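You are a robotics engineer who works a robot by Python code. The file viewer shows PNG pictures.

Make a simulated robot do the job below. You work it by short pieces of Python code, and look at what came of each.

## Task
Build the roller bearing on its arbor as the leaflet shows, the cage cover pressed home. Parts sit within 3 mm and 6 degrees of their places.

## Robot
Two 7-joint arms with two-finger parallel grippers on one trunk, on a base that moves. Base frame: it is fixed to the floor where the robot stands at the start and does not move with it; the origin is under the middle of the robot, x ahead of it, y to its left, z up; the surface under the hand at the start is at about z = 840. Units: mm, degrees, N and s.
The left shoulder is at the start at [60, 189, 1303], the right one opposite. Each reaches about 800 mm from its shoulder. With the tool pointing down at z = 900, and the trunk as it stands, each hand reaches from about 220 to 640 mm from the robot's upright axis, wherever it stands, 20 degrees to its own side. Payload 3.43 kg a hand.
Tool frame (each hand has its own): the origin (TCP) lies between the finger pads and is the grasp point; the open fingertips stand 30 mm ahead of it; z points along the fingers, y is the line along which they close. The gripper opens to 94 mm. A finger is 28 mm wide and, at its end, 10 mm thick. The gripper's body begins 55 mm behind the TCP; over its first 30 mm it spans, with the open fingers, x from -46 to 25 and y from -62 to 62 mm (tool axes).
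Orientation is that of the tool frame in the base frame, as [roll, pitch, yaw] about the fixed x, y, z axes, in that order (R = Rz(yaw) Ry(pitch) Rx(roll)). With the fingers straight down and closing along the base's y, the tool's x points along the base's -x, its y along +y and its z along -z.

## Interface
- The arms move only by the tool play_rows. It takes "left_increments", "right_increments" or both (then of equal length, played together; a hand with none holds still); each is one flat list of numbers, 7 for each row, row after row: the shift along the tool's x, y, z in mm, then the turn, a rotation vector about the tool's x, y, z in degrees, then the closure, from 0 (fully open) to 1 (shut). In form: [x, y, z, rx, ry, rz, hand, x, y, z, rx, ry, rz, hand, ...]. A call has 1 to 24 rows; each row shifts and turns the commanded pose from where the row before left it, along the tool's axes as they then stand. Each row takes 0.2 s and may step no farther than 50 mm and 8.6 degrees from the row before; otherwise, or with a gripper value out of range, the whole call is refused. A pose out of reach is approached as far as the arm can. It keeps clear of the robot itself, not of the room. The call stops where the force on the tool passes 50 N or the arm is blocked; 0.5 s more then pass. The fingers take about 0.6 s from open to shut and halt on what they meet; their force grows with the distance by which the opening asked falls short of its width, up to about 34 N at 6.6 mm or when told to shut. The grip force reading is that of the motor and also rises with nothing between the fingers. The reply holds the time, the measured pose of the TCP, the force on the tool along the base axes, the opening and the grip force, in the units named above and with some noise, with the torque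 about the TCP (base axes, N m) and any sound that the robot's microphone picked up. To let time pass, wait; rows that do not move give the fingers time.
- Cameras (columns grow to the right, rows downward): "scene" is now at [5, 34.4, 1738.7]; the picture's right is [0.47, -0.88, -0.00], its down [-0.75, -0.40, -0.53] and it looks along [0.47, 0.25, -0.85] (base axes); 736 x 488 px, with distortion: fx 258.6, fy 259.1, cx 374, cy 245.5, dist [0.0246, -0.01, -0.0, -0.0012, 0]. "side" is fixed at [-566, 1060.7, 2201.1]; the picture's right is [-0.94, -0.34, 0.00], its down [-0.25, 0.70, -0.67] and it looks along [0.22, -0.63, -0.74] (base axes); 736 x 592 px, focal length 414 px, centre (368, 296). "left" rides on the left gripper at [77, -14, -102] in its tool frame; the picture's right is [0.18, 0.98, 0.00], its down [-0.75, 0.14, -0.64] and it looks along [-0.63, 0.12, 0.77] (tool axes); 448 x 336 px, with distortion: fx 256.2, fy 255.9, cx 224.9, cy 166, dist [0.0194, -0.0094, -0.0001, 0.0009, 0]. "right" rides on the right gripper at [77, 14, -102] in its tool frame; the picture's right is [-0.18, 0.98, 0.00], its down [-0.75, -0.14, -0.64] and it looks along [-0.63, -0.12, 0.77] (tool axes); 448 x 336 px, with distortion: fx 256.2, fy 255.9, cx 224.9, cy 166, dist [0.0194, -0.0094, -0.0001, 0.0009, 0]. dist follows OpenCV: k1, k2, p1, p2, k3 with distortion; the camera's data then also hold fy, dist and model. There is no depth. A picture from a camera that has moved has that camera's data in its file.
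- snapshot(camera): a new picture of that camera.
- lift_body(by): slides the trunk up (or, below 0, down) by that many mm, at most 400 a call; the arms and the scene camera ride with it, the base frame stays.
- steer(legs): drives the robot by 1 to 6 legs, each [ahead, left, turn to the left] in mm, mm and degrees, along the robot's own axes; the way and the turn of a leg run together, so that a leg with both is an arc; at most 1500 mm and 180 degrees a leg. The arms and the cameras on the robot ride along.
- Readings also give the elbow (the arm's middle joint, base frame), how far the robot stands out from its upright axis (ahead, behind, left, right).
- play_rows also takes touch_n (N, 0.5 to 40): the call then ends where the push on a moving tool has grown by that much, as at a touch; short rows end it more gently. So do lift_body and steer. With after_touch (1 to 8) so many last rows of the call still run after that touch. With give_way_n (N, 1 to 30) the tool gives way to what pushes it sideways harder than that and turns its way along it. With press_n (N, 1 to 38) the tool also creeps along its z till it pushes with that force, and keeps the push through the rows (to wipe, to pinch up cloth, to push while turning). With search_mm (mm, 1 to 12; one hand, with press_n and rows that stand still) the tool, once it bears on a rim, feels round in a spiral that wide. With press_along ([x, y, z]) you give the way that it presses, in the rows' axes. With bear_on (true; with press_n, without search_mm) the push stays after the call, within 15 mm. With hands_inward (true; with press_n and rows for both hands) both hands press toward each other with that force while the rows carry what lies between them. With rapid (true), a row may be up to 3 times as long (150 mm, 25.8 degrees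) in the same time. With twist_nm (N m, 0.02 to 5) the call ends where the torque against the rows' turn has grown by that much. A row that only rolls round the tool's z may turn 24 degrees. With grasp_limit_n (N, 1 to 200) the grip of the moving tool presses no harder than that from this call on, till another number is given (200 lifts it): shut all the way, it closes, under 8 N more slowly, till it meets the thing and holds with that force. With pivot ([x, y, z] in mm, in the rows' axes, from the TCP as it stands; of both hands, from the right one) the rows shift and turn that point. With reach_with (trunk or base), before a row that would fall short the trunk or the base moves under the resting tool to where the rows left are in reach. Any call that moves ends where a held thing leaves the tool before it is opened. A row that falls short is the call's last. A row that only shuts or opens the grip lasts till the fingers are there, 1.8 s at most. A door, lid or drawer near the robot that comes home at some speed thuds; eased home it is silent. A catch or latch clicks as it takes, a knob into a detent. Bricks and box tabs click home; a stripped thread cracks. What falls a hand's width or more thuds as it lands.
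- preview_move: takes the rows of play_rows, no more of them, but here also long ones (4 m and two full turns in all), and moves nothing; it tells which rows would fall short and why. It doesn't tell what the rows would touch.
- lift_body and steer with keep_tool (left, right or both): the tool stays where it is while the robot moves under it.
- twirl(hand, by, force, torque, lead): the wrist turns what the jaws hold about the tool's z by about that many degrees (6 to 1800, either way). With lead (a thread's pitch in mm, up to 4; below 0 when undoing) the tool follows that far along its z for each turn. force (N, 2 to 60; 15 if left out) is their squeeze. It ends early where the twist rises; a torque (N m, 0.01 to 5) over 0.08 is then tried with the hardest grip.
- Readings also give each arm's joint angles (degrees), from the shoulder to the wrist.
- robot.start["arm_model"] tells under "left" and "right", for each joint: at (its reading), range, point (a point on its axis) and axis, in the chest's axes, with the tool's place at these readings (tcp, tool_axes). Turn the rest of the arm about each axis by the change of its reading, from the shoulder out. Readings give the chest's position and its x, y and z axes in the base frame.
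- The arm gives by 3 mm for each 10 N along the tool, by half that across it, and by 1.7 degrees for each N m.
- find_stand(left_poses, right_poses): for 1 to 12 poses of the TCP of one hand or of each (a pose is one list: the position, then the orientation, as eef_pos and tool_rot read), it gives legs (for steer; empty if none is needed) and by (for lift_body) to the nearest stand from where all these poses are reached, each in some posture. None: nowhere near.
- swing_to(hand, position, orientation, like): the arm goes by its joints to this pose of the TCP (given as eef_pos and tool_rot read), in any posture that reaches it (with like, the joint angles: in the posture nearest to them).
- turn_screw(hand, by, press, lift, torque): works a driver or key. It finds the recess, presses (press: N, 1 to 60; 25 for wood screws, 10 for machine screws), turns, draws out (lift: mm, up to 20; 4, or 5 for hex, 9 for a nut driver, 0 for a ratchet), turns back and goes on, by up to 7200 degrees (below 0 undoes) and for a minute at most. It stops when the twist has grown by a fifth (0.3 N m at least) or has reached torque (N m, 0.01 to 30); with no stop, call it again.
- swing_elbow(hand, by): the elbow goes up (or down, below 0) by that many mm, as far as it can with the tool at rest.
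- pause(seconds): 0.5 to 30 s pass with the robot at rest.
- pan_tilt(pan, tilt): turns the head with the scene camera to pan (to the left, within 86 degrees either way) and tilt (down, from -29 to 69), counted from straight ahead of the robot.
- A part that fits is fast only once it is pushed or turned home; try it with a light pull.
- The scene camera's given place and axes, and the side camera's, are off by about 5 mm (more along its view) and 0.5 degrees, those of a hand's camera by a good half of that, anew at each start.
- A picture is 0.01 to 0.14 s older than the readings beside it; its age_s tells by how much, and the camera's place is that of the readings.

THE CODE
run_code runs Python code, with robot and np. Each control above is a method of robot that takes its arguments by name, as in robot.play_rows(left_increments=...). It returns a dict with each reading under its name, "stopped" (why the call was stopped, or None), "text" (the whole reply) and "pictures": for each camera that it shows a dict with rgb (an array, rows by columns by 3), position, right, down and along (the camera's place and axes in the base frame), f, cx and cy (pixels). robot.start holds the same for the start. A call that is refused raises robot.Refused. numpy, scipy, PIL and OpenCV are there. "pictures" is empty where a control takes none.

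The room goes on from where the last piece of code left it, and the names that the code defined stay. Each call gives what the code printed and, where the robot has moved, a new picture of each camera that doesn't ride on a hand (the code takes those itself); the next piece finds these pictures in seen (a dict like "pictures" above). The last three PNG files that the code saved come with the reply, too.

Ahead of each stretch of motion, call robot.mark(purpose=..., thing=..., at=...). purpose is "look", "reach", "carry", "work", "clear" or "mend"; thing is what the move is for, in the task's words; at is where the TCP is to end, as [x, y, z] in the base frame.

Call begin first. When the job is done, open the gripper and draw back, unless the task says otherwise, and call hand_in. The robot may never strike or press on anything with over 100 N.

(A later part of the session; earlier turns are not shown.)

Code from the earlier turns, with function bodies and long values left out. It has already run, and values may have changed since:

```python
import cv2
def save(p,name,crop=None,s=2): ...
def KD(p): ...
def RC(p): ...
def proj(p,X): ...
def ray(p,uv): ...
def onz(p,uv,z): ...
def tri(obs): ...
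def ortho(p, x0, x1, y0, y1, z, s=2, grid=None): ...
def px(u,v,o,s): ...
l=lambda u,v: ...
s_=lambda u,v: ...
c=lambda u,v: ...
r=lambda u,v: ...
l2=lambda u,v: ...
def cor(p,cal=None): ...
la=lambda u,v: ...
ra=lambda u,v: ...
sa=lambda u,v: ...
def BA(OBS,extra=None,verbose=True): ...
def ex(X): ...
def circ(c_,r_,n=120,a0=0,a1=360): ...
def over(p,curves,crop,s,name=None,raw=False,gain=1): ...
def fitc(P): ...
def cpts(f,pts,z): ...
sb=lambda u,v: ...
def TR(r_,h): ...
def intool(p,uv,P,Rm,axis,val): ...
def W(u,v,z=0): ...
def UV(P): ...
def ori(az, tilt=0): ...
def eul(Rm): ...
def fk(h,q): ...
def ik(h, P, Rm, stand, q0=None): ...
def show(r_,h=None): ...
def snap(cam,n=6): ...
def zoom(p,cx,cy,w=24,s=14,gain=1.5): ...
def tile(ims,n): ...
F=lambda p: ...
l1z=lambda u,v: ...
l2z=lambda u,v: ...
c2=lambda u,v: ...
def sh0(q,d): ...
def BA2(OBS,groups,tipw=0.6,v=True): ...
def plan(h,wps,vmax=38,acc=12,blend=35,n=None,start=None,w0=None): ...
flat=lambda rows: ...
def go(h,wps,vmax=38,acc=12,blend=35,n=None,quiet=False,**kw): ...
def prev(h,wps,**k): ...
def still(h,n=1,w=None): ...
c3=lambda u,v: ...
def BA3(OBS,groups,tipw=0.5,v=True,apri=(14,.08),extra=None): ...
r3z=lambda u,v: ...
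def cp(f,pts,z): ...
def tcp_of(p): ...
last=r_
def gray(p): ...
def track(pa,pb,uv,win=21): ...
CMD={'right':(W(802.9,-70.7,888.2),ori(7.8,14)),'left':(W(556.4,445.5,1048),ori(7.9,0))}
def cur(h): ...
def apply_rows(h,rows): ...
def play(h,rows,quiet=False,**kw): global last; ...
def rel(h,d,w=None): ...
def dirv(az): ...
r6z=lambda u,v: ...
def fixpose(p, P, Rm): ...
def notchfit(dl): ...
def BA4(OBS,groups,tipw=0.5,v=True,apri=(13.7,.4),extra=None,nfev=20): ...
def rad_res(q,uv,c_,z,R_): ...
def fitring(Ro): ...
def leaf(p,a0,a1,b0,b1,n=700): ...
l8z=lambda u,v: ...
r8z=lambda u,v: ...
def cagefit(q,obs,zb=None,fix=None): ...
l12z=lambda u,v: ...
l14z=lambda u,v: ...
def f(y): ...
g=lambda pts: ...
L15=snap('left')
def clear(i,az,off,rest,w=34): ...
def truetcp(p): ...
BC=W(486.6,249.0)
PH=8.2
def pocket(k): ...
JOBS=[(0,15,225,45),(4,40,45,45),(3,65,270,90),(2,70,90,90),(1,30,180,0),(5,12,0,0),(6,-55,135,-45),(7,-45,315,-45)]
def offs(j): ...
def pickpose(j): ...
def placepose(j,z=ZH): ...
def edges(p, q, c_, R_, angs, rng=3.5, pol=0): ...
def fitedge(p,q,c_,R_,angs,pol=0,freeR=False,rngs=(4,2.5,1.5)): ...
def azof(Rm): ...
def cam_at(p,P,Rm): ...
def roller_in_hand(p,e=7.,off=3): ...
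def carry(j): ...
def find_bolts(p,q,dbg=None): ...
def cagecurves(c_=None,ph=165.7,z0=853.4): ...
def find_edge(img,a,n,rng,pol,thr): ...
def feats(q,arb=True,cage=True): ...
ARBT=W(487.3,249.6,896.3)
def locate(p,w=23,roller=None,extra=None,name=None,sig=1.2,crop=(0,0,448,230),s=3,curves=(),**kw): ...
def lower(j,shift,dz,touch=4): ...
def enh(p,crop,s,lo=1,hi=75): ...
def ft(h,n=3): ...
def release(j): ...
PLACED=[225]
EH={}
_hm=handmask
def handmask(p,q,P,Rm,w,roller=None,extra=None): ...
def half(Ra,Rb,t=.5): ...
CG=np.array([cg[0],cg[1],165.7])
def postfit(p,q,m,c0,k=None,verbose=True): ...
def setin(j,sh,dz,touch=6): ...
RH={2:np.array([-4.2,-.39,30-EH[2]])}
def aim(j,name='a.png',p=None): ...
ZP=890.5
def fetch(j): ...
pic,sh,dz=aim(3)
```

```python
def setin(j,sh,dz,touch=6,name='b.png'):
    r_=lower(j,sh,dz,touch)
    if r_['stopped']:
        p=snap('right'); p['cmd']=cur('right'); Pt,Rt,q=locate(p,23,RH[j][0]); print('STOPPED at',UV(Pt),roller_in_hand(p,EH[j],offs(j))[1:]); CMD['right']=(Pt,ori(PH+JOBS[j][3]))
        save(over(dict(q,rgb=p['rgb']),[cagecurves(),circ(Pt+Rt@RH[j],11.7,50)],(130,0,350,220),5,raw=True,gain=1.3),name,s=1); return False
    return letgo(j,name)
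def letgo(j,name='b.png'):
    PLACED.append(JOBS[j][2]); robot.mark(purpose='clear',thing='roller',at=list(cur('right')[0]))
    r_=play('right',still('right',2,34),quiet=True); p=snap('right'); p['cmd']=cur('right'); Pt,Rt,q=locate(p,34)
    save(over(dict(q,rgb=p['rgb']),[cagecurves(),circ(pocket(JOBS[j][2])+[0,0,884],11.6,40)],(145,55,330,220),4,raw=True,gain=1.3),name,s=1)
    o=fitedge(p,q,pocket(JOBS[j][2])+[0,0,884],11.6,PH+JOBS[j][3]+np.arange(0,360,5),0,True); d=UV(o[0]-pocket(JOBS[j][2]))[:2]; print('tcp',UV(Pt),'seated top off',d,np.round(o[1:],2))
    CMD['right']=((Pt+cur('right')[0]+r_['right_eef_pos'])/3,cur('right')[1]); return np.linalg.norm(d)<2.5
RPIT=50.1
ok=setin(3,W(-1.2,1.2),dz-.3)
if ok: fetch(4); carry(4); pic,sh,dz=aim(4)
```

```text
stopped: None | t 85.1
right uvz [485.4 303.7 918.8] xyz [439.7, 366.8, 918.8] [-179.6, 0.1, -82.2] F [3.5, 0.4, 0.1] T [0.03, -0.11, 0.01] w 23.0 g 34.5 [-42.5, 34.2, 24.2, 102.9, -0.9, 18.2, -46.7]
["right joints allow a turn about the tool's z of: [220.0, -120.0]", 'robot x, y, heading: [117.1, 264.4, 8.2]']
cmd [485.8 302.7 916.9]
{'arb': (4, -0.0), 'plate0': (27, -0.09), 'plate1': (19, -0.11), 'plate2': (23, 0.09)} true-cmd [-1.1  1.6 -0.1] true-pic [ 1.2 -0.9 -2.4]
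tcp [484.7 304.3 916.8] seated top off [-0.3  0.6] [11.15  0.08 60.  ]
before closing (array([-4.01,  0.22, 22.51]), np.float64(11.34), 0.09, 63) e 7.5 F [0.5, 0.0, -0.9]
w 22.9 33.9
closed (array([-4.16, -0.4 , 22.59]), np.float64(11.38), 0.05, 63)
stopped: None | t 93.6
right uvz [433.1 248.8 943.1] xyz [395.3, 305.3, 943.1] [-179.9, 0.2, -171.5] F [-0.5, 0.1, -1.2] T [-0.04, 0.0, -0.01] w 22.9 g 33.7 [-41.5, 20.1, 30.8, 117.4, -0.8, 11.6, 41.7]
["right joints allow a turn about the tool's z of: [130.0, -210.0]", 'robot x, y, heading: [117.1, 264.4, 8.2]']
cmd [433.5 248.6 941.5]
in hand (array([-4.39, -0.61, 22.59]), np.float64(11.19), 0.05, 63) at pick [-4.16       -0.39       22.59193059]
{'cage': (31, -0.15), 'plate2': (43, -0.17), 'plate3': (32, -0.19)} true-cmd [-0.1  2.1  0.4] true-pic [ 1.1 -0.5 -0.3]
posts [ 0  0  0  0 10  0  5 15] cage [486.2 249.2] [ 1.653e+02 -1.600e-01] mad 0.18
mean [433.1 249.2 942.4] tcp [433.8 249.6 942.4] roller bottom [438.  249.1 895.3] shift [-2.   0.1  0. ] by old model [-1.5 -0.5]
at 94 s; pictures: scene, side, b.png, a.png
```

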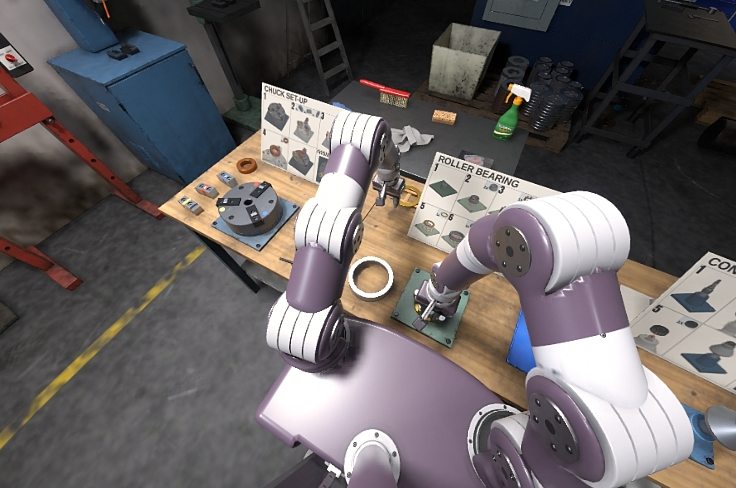

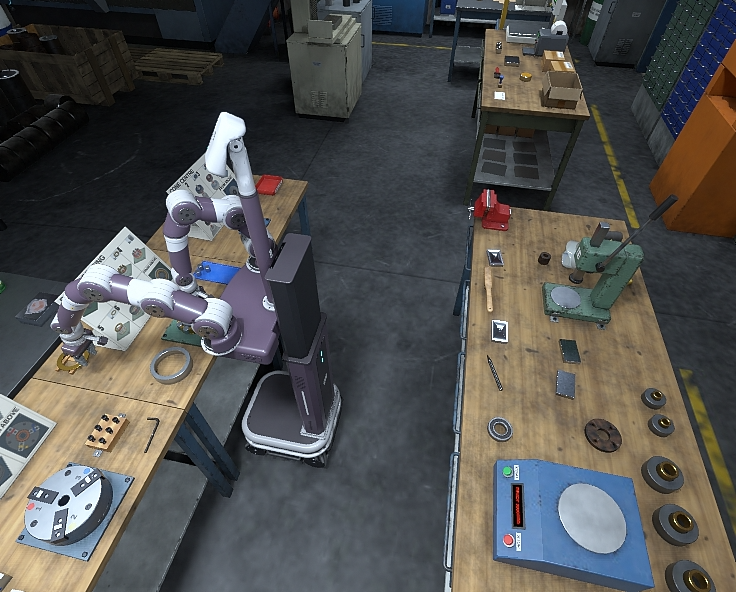

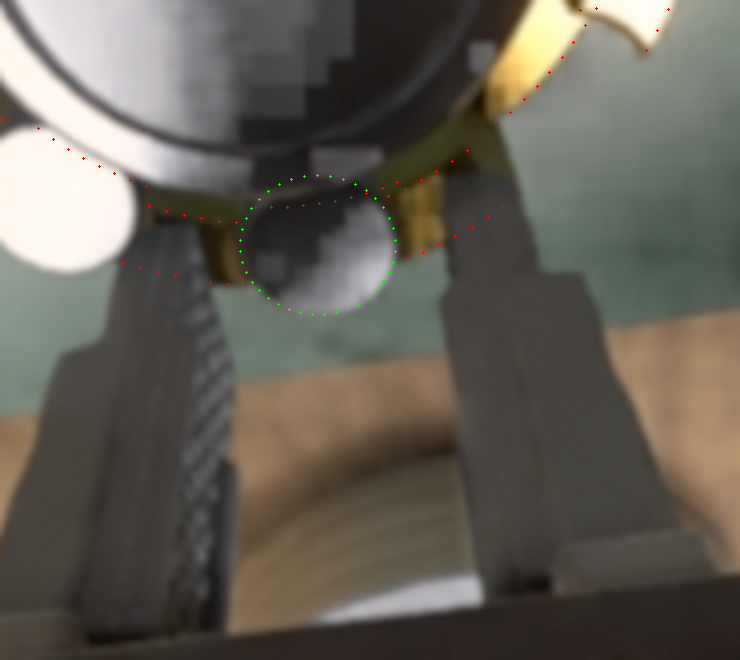

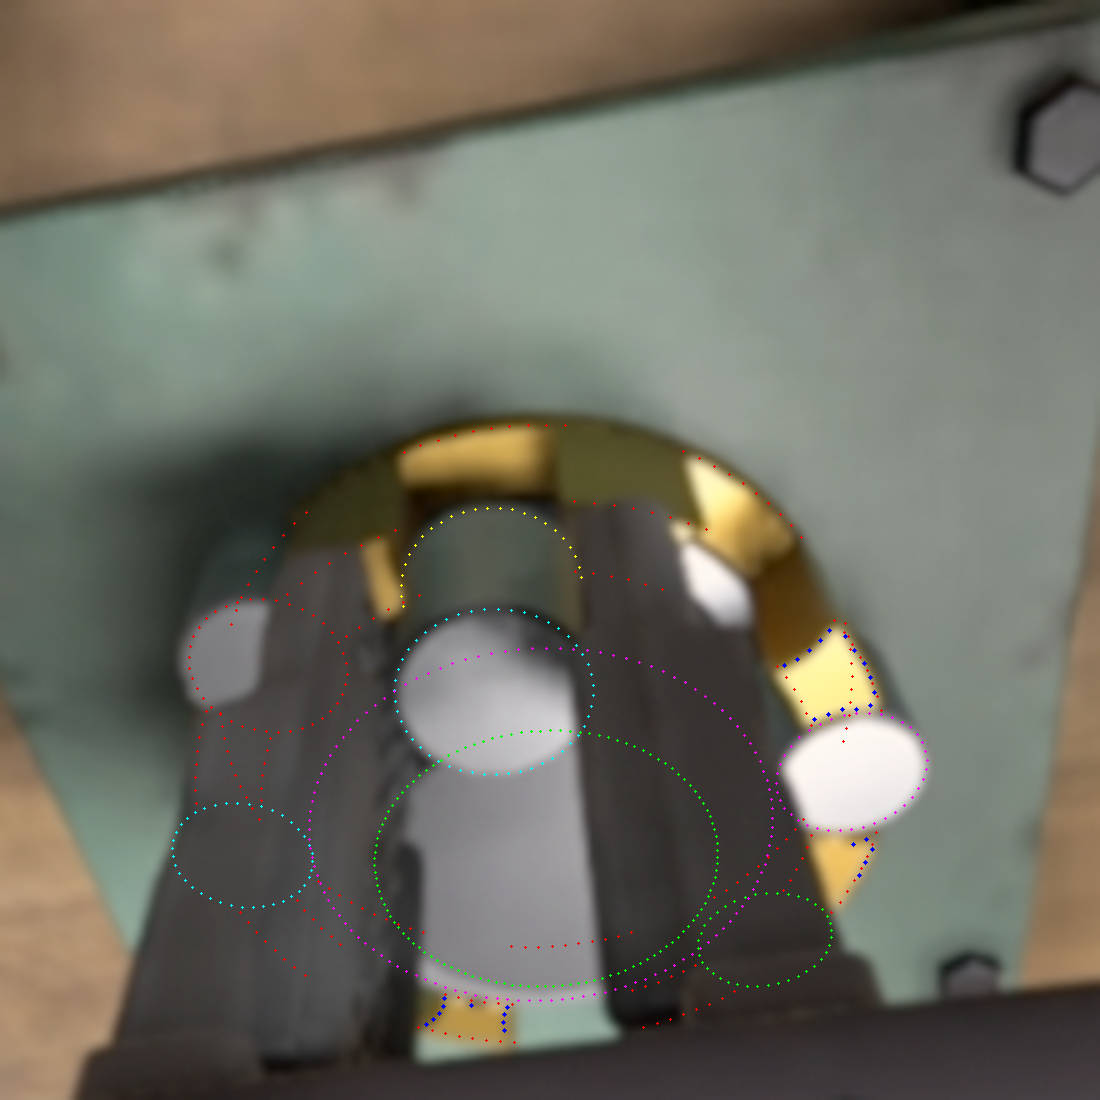

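```python
ok=setin(4,W(-1.4,-.2),dz-.1)
if ok: fetch(5); carry(5); pic,sh,dz=aim(5)
```

```text
stopped: None | t 96.0
right uvz [431.9 248.6 918. ] xyz [394.2, 304.9, 918.0] [-179.9, 0.1, -171.9] F [0.1, 0.8, -0.9] T [0.07, 0.02, 0.0] w 22.9 g 34.0 [-41.4, 24.1, 33.1, 115.3, -0.8, 7.4, 42.1]
["right joints allow a turn about the tool's z of: [130.0, -230.0]", 'robot x, y, heading: [117.1, 264.4, 8.2]']
cmd [432.4 249.4 916.7]
{'arb': (19, 0.08), 'cage': (9, -0.08), 'plate2': (35, 0.05), 'plate3': (25, -0.12)} true-cmd [ 0.6 -1.9 -0.5] true-pic [ 1.1 -0.7 -1.5]
tcp [433.  247.5 916.2] seated top off [ 1. -0.] [1.159e+01 6.000e-02 7.200e+01]
before closing (array([ 1.52, -0.05, 23.1 ]), np.float64(11.18), 0.05, 55) e 6.9 F [-0.3, -0.4, -0.9]
w 22.8 33.8
closed (array([ 1.29,  1.09, 23.43]), np.float64(12.24), 0.13, 50)
stopped: None | t 104.8
right uvz [539.4 247.8 942.8] xyz [500.8, 318.7, 942.8] [-179.7, 0.1, -172.0] F [-0.5, 0.0, -1.3] T [-0.04, 0.02, -0.02] w 22.8 g 34.4 [-30.6, 30.6, 25.6, 99.6, -0.8, 24.1, 31.1]
["right joints allow a turn about the tool's z of: [140.0, -200.0]", 'robot x, y, heading: [117.1, 264.4, 8.2]']
cmd [539.7 249.4 941.5]
in hand (array([ 1.08, -0.39, 23.43]), np.float64(11.19), 0.05, 47) at pick [ 1.29       -0.39       23.42989647]
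{'arb': (1, 0.01), 'plate0': (18, -0.01), 'plate2': (18, -0.59), 'plate3': (24, -1.37)} true-cmd [0.  0.9 0.3] true-pic [-0.  -1.5 -0.3]
posts [ 0  0  2  9  6 11 16  0] cage [486.  248.5] [165.42  -0.18] mad 0.36
mean [539.6 249.  942.3] tcp [539.5 248.4 942.2] roller bottom [538.4 247.7 894.2] shift [-2.   0.8  0. ] by old model [-1.7  1.6]
at 105 s; pictures: scene, side, b.png, a.png
```

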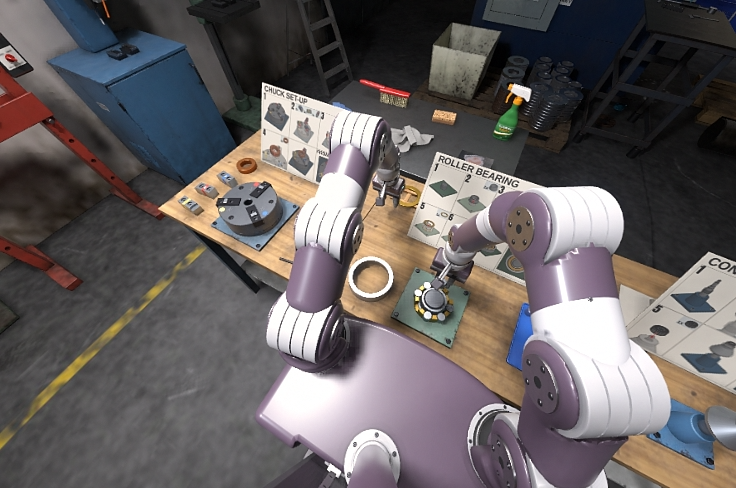

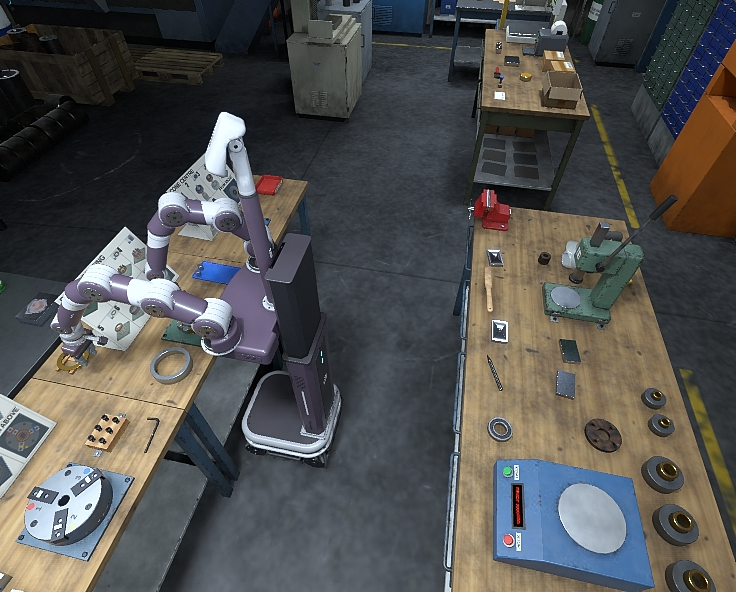

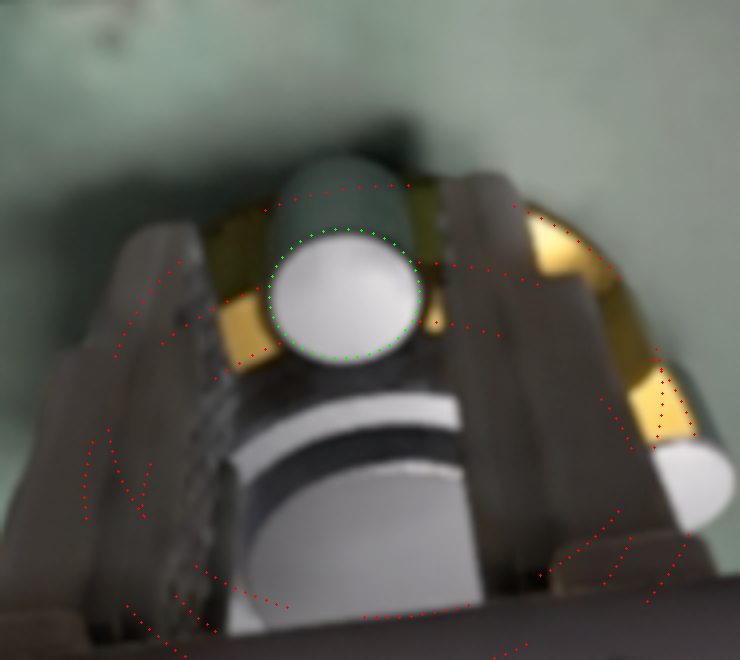

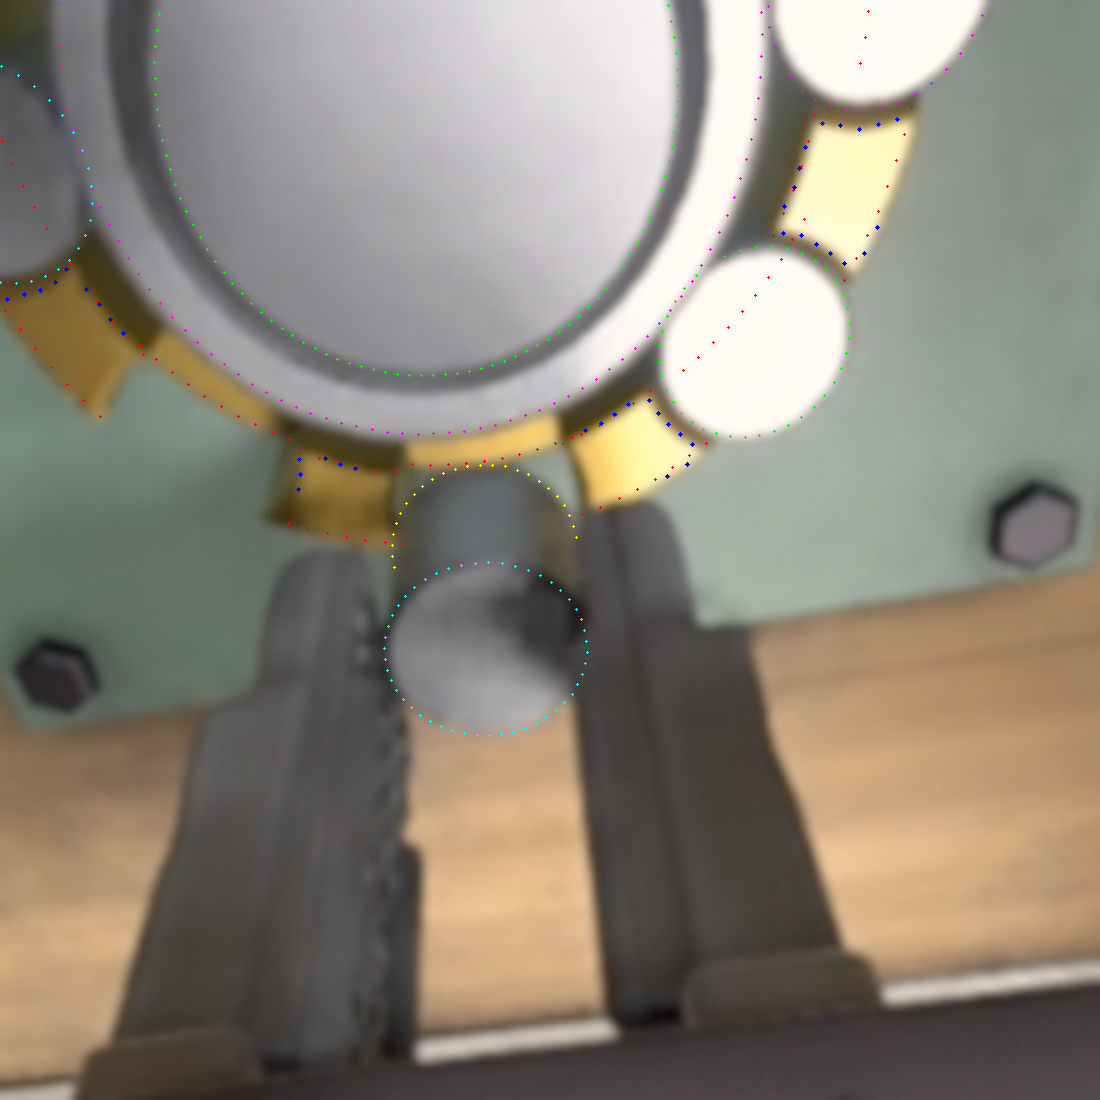

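```python
ok=setin(5,W(-1.8,.8),dz-.2)
if ok: fetch(6); carry(6); pic,sh,dz=aim(6)
```

```text
stopped: stopped in row 5 (right hand): the force on the tool changed by as much as was asked; the commanded pose now lies on the row's line, as far along as the tool got | t 106.4
right uvz [537.2 249.9 932.1] xyz [498.3, 320.5, 932.1] [-179.7, 0.6, -171.8] F [2.0, -0.3, -0.7] T [0.0, -0.08, -0.01] w 22.8 g 34.0 [-31.1, 31.5, 26.5, 99.4, -1.5, 22.0, 32.3]
["right joints allow a turn about the tool's z of: [140.0, -200.0]", 'robot x, y, heading: [117.1, 264.4, 8.2]', "stopped in row 5 (right hand): the force on the tool changed by as much as was asked; the commanded pose now lies on the row's line, as far along as the tool got"]
cmd [537.2 249.9 932.1]
{'arb': (4, -0.17), 'plate0': (17, 0.02), 'plate2': (19, 0.2), 'plate3': (27, -0.13)} true-cmd [ 1.8 -0.2 -1.6] true-pic [ 0.2 -1.5 -1.3]
STOPPED at [539.  249.7 930.5] (array([ 1.06, -0.4 , 23.45]), np.float64(11.24), 0.06, 49)
at 106 s; pictures: scene, side, b.png
```

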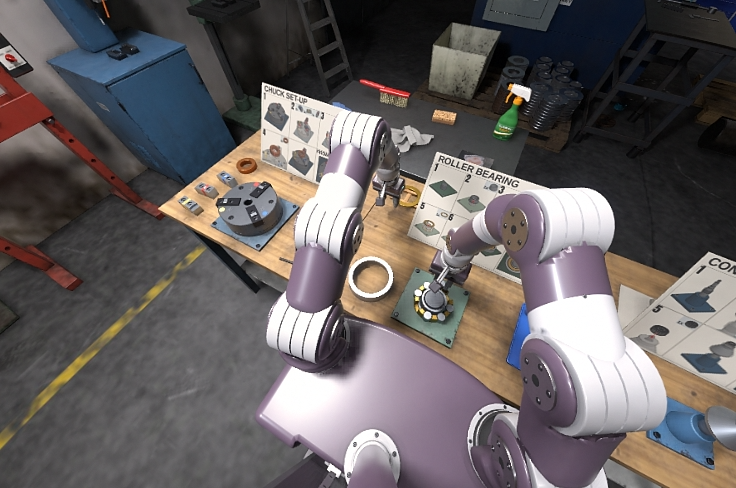

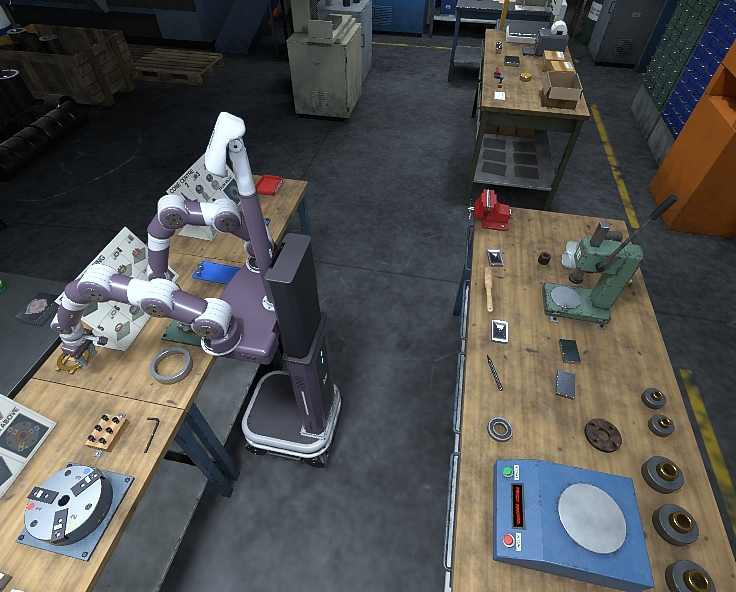

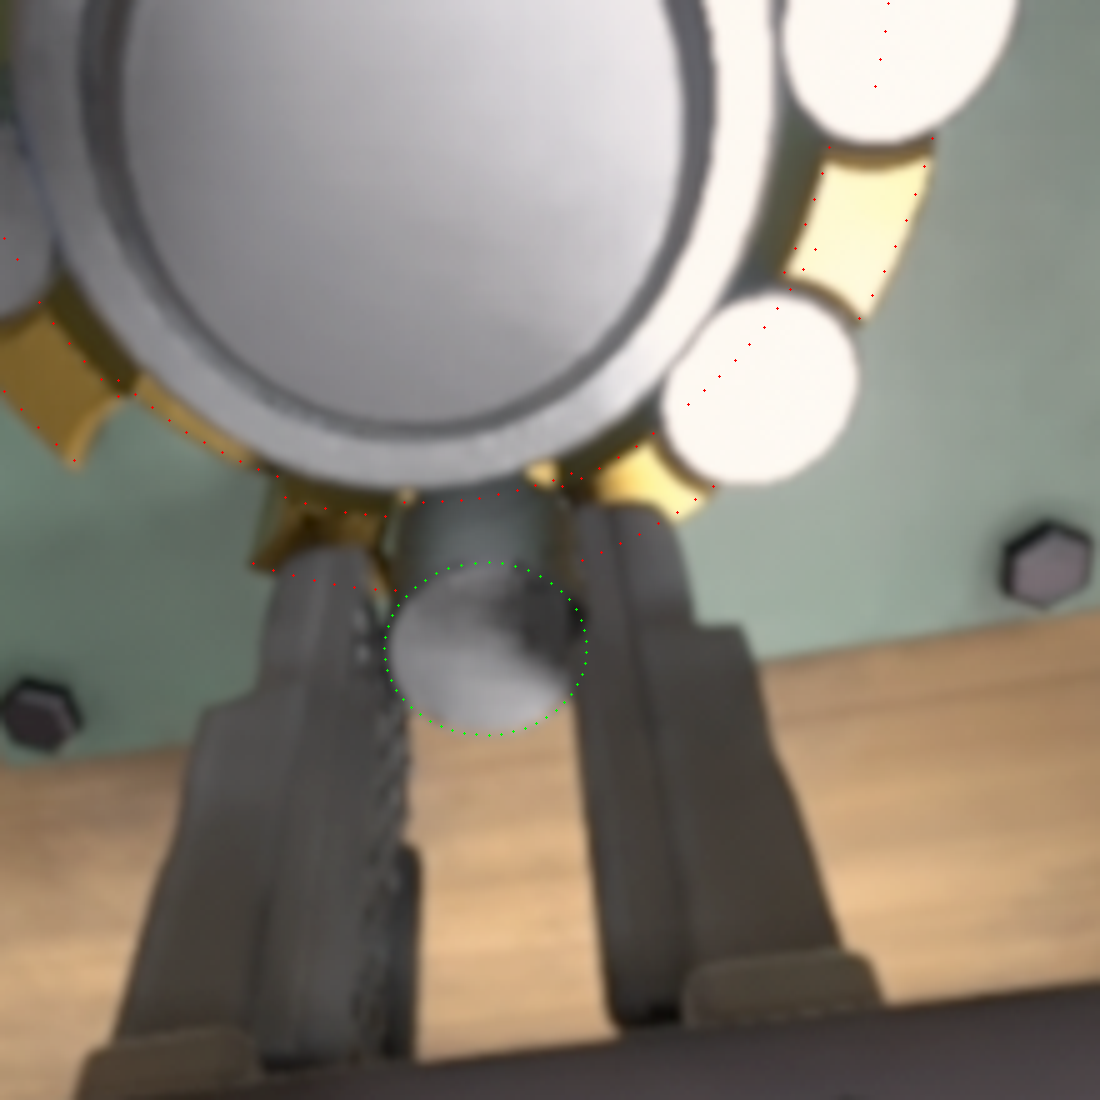

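```python
CMD['right']=(W(538.2,249.7,931.5),ori(PH))
ok=setin(5,W(.7,0),14.6)
if ok: fetch(6); carry(6); pic,sh,dz=aim(6)
```

```text
stopped: None | t 107.6
right uvz [538.  249.3 917.8] xyz [499.2, 320.0, 917.8] [-179.9, 0.2, -171.9] F [0.3, -0.6, -0.7] T [-0.03, 0.03, 0.01] w 22.8 g 33.9 [-30.8, 33.8, 27.1, 98.1, -0.3, 20.7, 30.8]
["right joints allow a turn about the tool's z of: [140.0, -200.0]", 'robot x, y, heading: [117.1, 264.4, 8.2]']
cmd [538.9 249.7 916.9]
{'arb': (4, -0.0), 'plate0': (22, 0.02), 'plate2': (19, -0.08), 'plate3': (28, -0.04)} true-cmd [ 0.6  0.  -0.7] true-pic [-0.1  0.  -1. ]
tcp [539.5 249.7 916.2] seated top off [ 1.3 -0.5] [11.3  0.1 68. ]
before closing (array([-3.78,  0.25, 22.59]), np.float64(12.26), 0.1, 56) e 7.4 F [0.6, 0.1, -0.1]
w 23.1 34.1
closed (array([-3.85,  0.28, 22.64]), np.float64(12.3), 0.17, 41)
stopped: None | t 116.1
right uvz [446.6 287.1 942.2] xyz [403.5, 345.1, 942.2] [-179.9, 0.3, 143.1] F [0.3, -0.4, -1.0] T [0.02, -0.05, -0.02] w 23.1 g 34.3 [-44.8, 22.8, 31.7, 108.2, -1.0, 17.2, 90.6]
["right joints allow a turn about the tool's z of: [80.0, -260.0]", 'robot x, y, heading: [117.1, 264.4, 8.2]']
cmd [448.8 286.3 941.5]
in hand (array([-4.49,  1.1 , 22.64]), np.float64(12.31), 0.26, 42) at pick [-3.85       -0.39       22.64105457]
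{'cage': (23, -0.1), 'plate0': (20, -0.09), 'plate3': (12, -0.26)} true-cmd [ 0.5 -0.6 -1.4] true-pic [-0.2  0.3  0.7]
posts [ 0  0  0  6  0  4 14  1] cage [487.5 248.8] [166.53   0.21] mad 0.42
mean [447.8 286.6 941.5] tcp [447.9 286.6 941.5] roller bottom [450.4 283.4 894.3] shift [0.8 0.2 0. ] by old model [0.6 0.7]
at 116 s; pictures: scene, side, b.png, a.png
```

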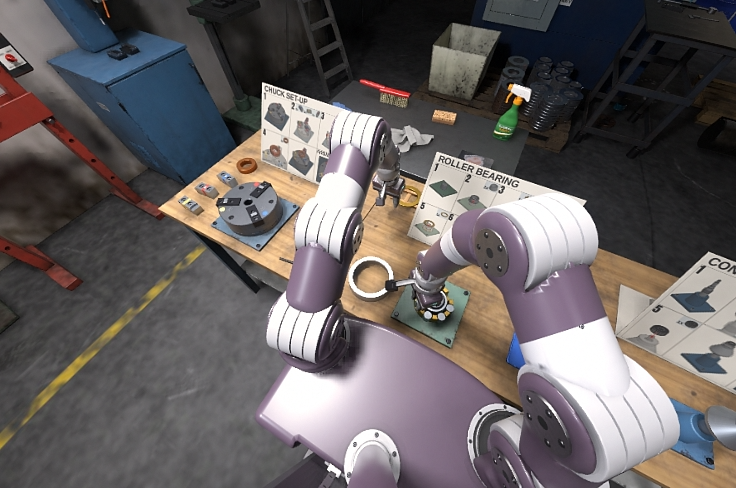

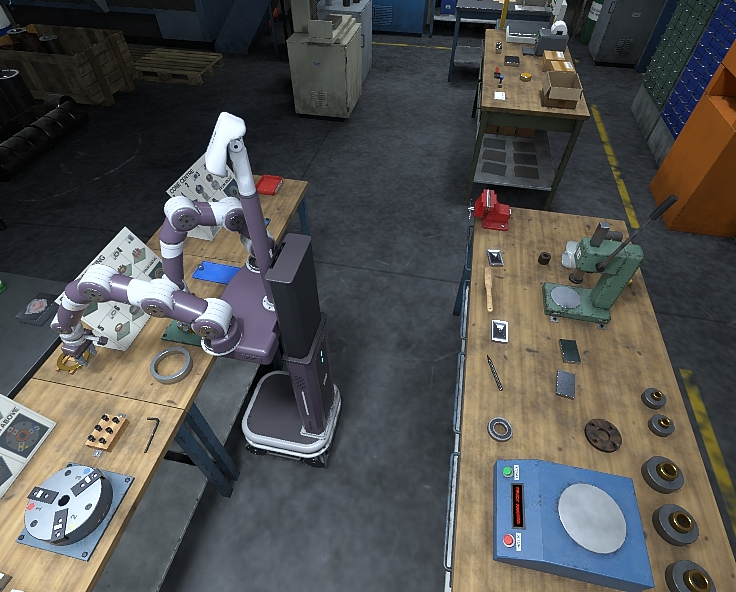

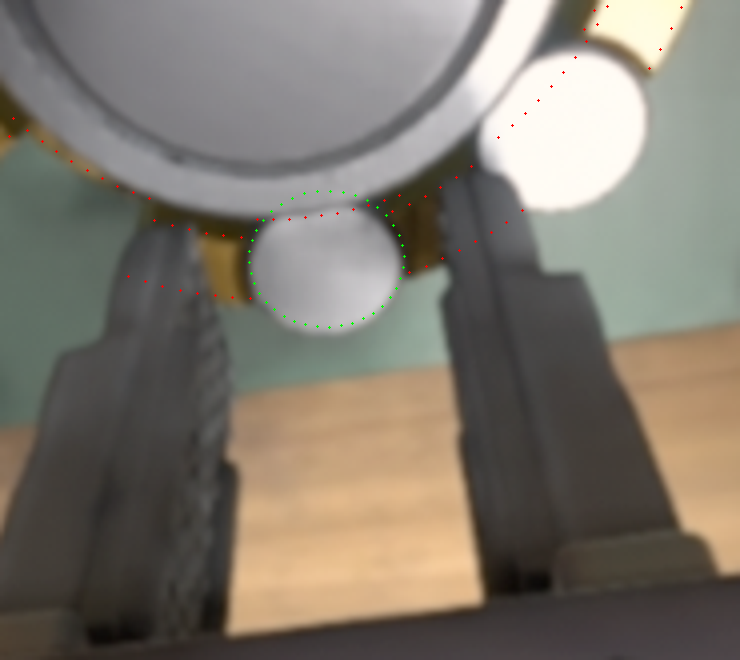

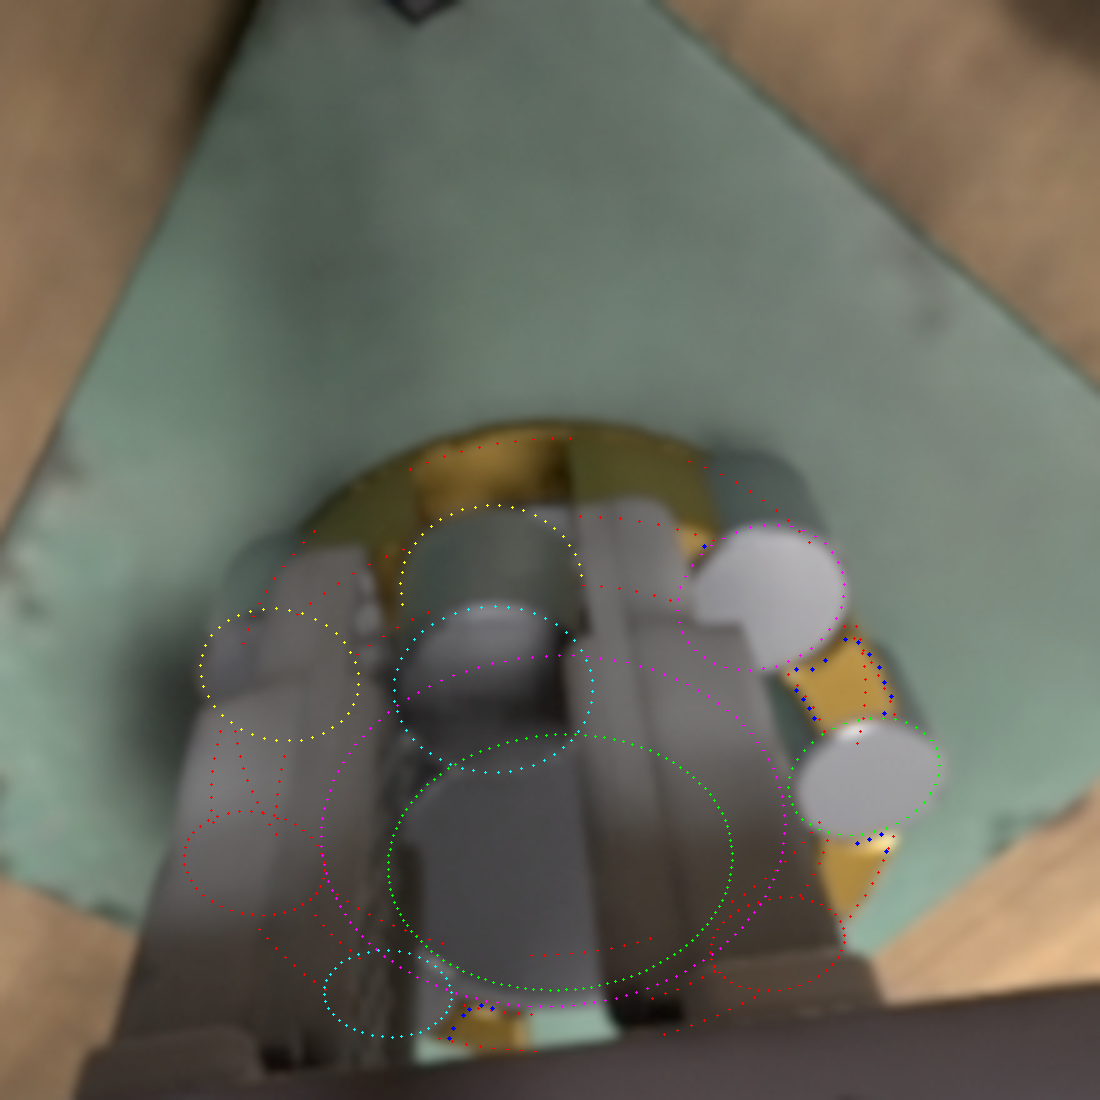

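```python
BC=W(487.0,249.1)
ok=setin(6,W(.8,.4),dz-.2)
if ok: fetch(7); carry(7); pic,sh,dz=aim(7)
```

```text
stopped: None | t 117.8
right uvz [447.9 285.6 915.4] xyz [405.0, 343.7, 915.4] [-180.0, 0.1, 143.1] F [-2.3, 1.0, 0.0] T [0.05, 0.09, 0.01] w 23.1 g 34.0 [-44.6, 26.6, 33.2, 106.0, -0.6, 14.1, 89.9]
["right joints allow a turn about the tool's z of: [80.0, -260.0]", 'robot x, y, heading: [117.1, 264.4, 8.2]']
cmd [448.7 287.  916.8]
{'arb': (18, -0.02), 'cage': (6, -0.05), 'plate0': (16, 0.03), 'plate3': (9, -0.02)} true-cmd [ 1.  -0.8  0. ] true-pic [ 0.1 -0.6  0.4]
tcp [449.7 286.2 916.8] seated top off [ 0.6 -0.6] [11.45  0.13 62.  ]
before closing (array([ 0.47, -0.92, 22.08]), np.float64(12.11), 0.09, 44) e 7.9 F [0.4, -0.7, 0.0]
w 23.0 34.1
closed (array([ 2.96, -0.27, 21.91]), np.float64(10.11), 0.08, 51)
stopped: None | t 126.5
right uvz [524.2 214.3 941.5] xyz [490.3, 283.5, 941.5] [-179.8, 0.0, 143.1] F [-0.2, 0.9, -0.7] T [0.04, 0.0, 0.01] w 23.0 g 34.3 [-26.8, 24.6, 31.3, 103.5, -0.1, 20.7, 71.7]
["right joints allow a turn about the tool's z of: [100.0, -240.0]", 'robot x, y, heading: [117.1, 264.4, 8.2]']
cmd [524.8 211.8 941.5]
in hand (array([ 2.41, -0.16, 21.91]), np.float64(10.46), 0.09, 49) at pick [ 2.96       -0.39       21.90929985]
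{'arb': (3, -0.88), 'plate0': (27, -0.32), 'plate1': (6, -1.23), 'plate3': (33, -0.71)} true-cmd [ 0.4 -0.4  0.9] true-pic [ 0.2 -0.2 -0.7]
posts [ 0  6 15  8  8 19  0  0] cage [487.2 248.4] [ 1.6536e+02 -1.6000e-01] mad 0.44
mean [524.5 213.  941.8] tcp [524.8 212.8 941.6] roller bottom [522.2 214.5 895.2] shift [ 0.5 -1.6  0. ] by old model [ 0.4 -0.5]
at 127 s; pictures: scene, side, b.png, a.png
```

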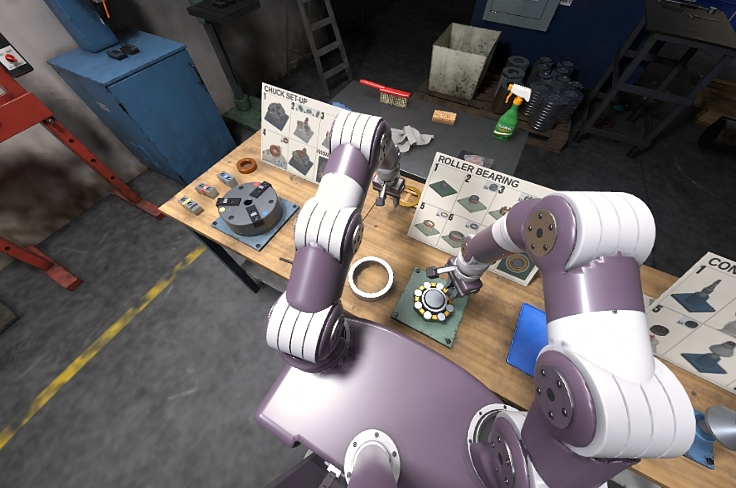

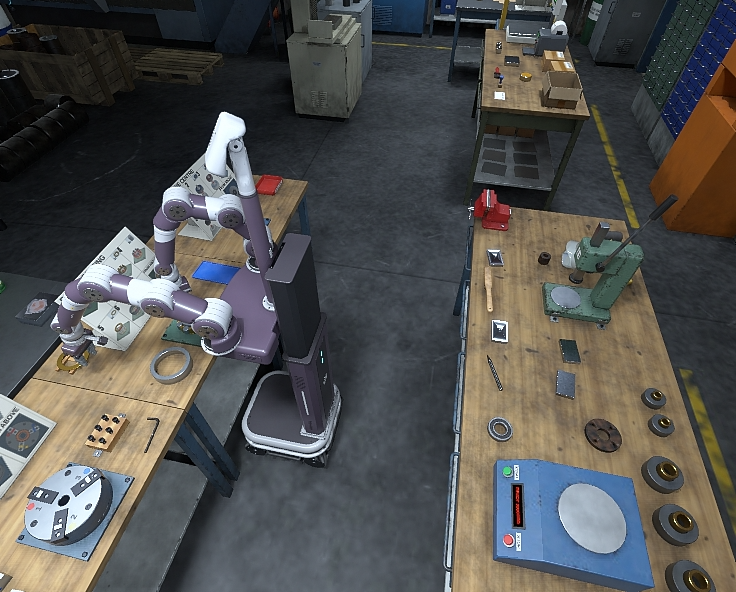

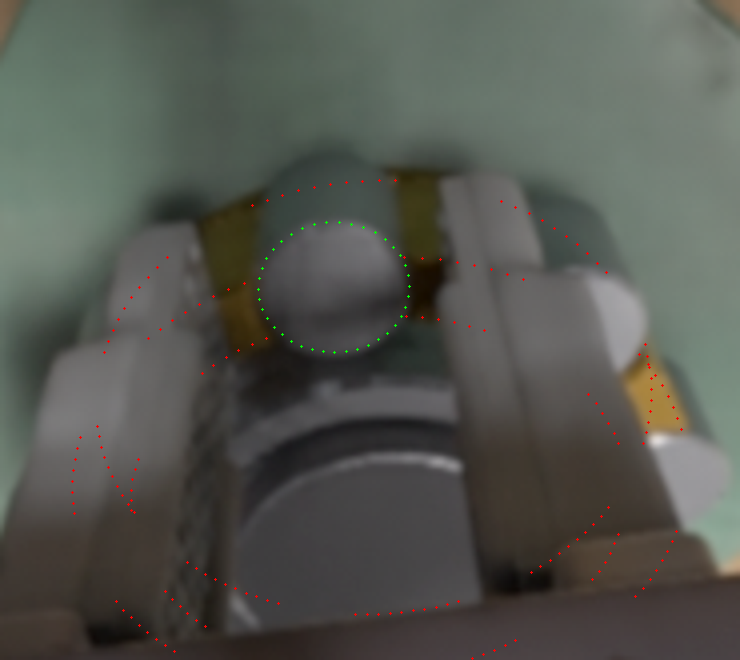

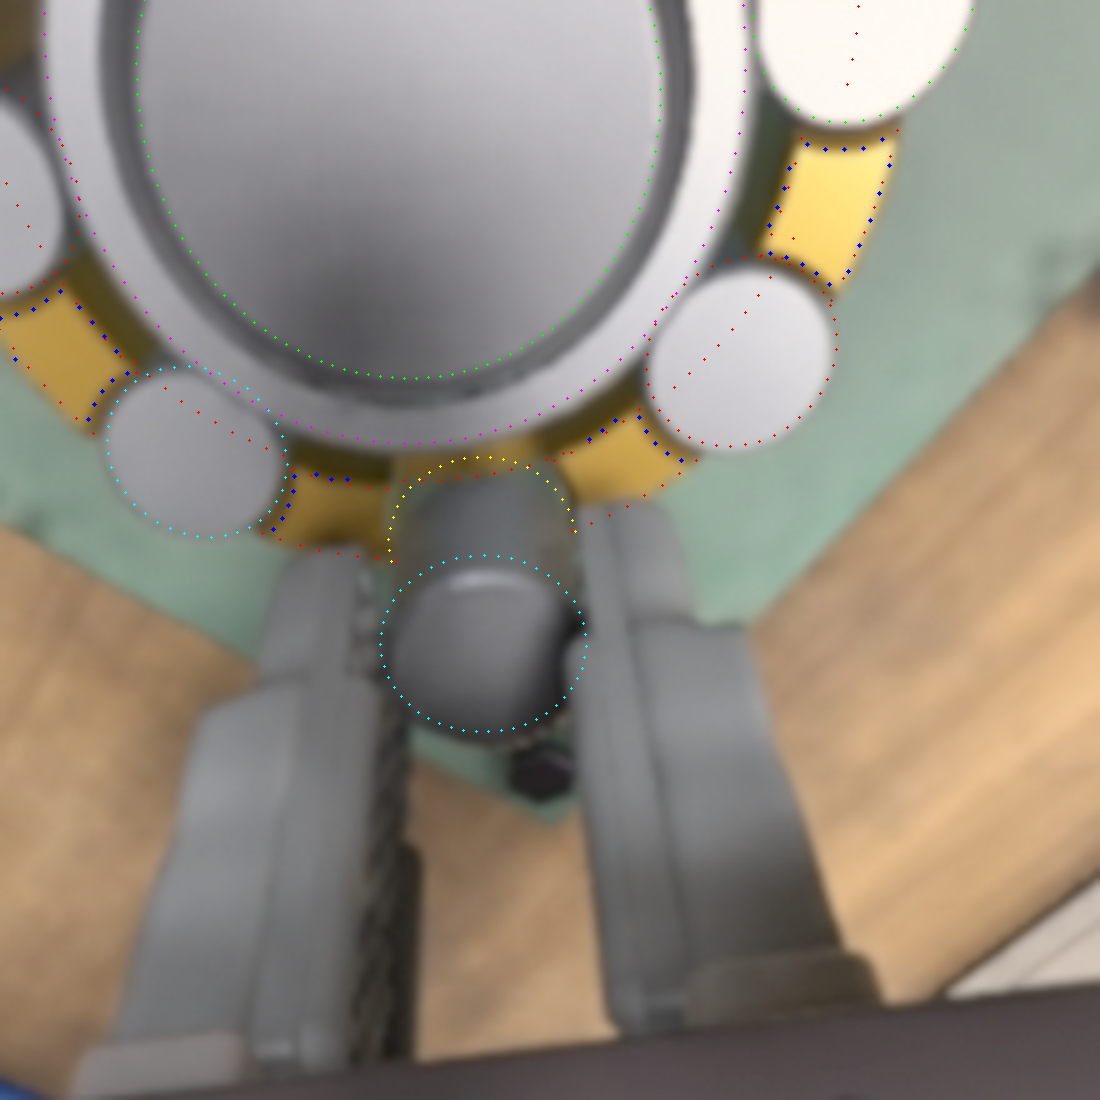

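```python
RH[7][0]=1.3
ok=setin(7,W(-.5,-.5),dz-.2)
```

```text
stopped: None | t 128.1
right uvz [524.1 212.3 917.5] xyz [490.4, 281.5, 917.5] [-179.9, -0.1, 143.1] F [-1.8, 1.8, 0.9] T [0.03, 0.05, 0.03] w 23.0 g 33.7 [-26.6, 28.1, 32.9, 101.7, 0.3, 17.4, 71.1]
["right joints allow a turn about the tool's z of: [100.0, -240.0]", 'robot x, y, heading: [117.1, 264.4, 8.2]']
cmd [524.3 212.3 916.8]
{'arb': (3, -0.19), 'plate0': (29, 0.17), 'plate1': (4, -0.09), 'plate3': (33, -0.19)} true-cmd [-0.  -0.7 -1.5] true-pic [-0.1 -0.2 -1.2]
tcp [524.3 211.5 915.3] seated top off [-0.9  0.7] [10.03  0.24 48.  ]
at 129 s; pictures: scene, side, b.png
```

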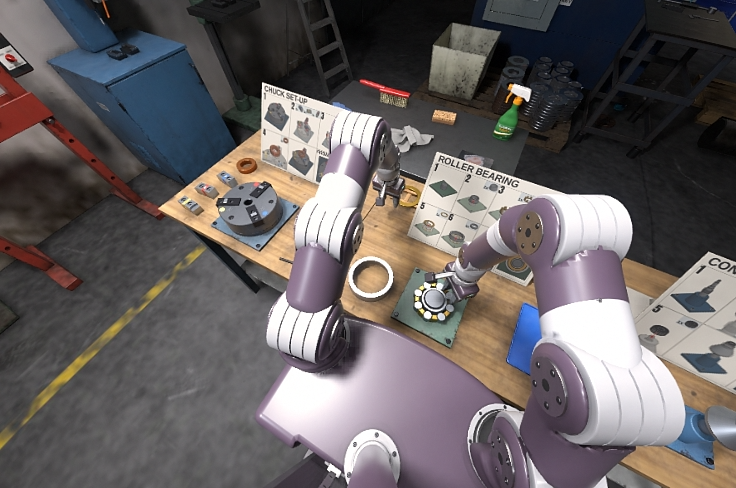

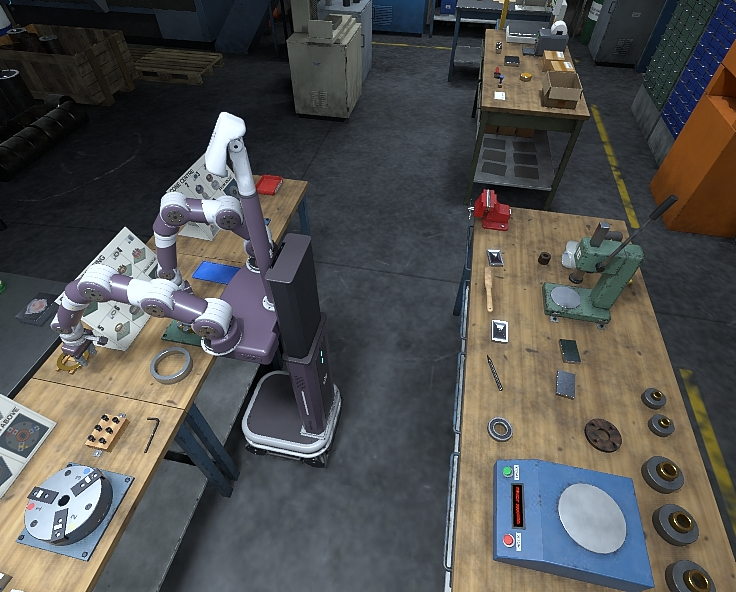

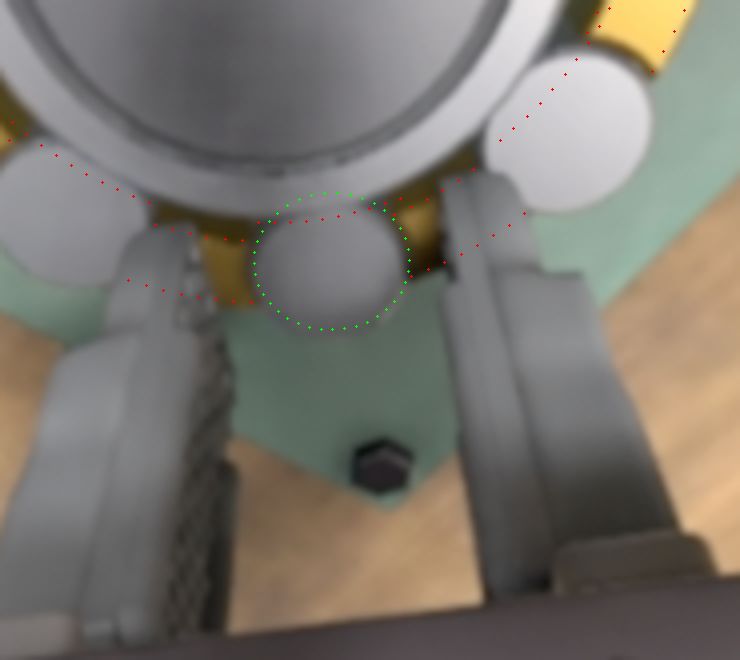

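```python
L16=snap('left',12); L16['cmd']=cur('left'); l16=lambda u,v:(L16,px(u,v,(125,105),9))
save(over(L16,[],(125,105,255,200),9,gain=1.5),'a.png',s=1)
print(UV(tcp_of(L16)[0]),UV(tcp_of(L15)[0]),UV(last['left_eef_pos']),last['left_width'],last['chest position'])
C9=snap('scene'); save(C9,'b.png',(380,240,520,360),8)
```

```text
[734.1 522.8 949.9] [733.7 520.8 950.3] [732.8 521.6 952.4] 40.1 [123.0, 264.9, 1184.4]
at 129 s; pictures: a.png, b.png
```

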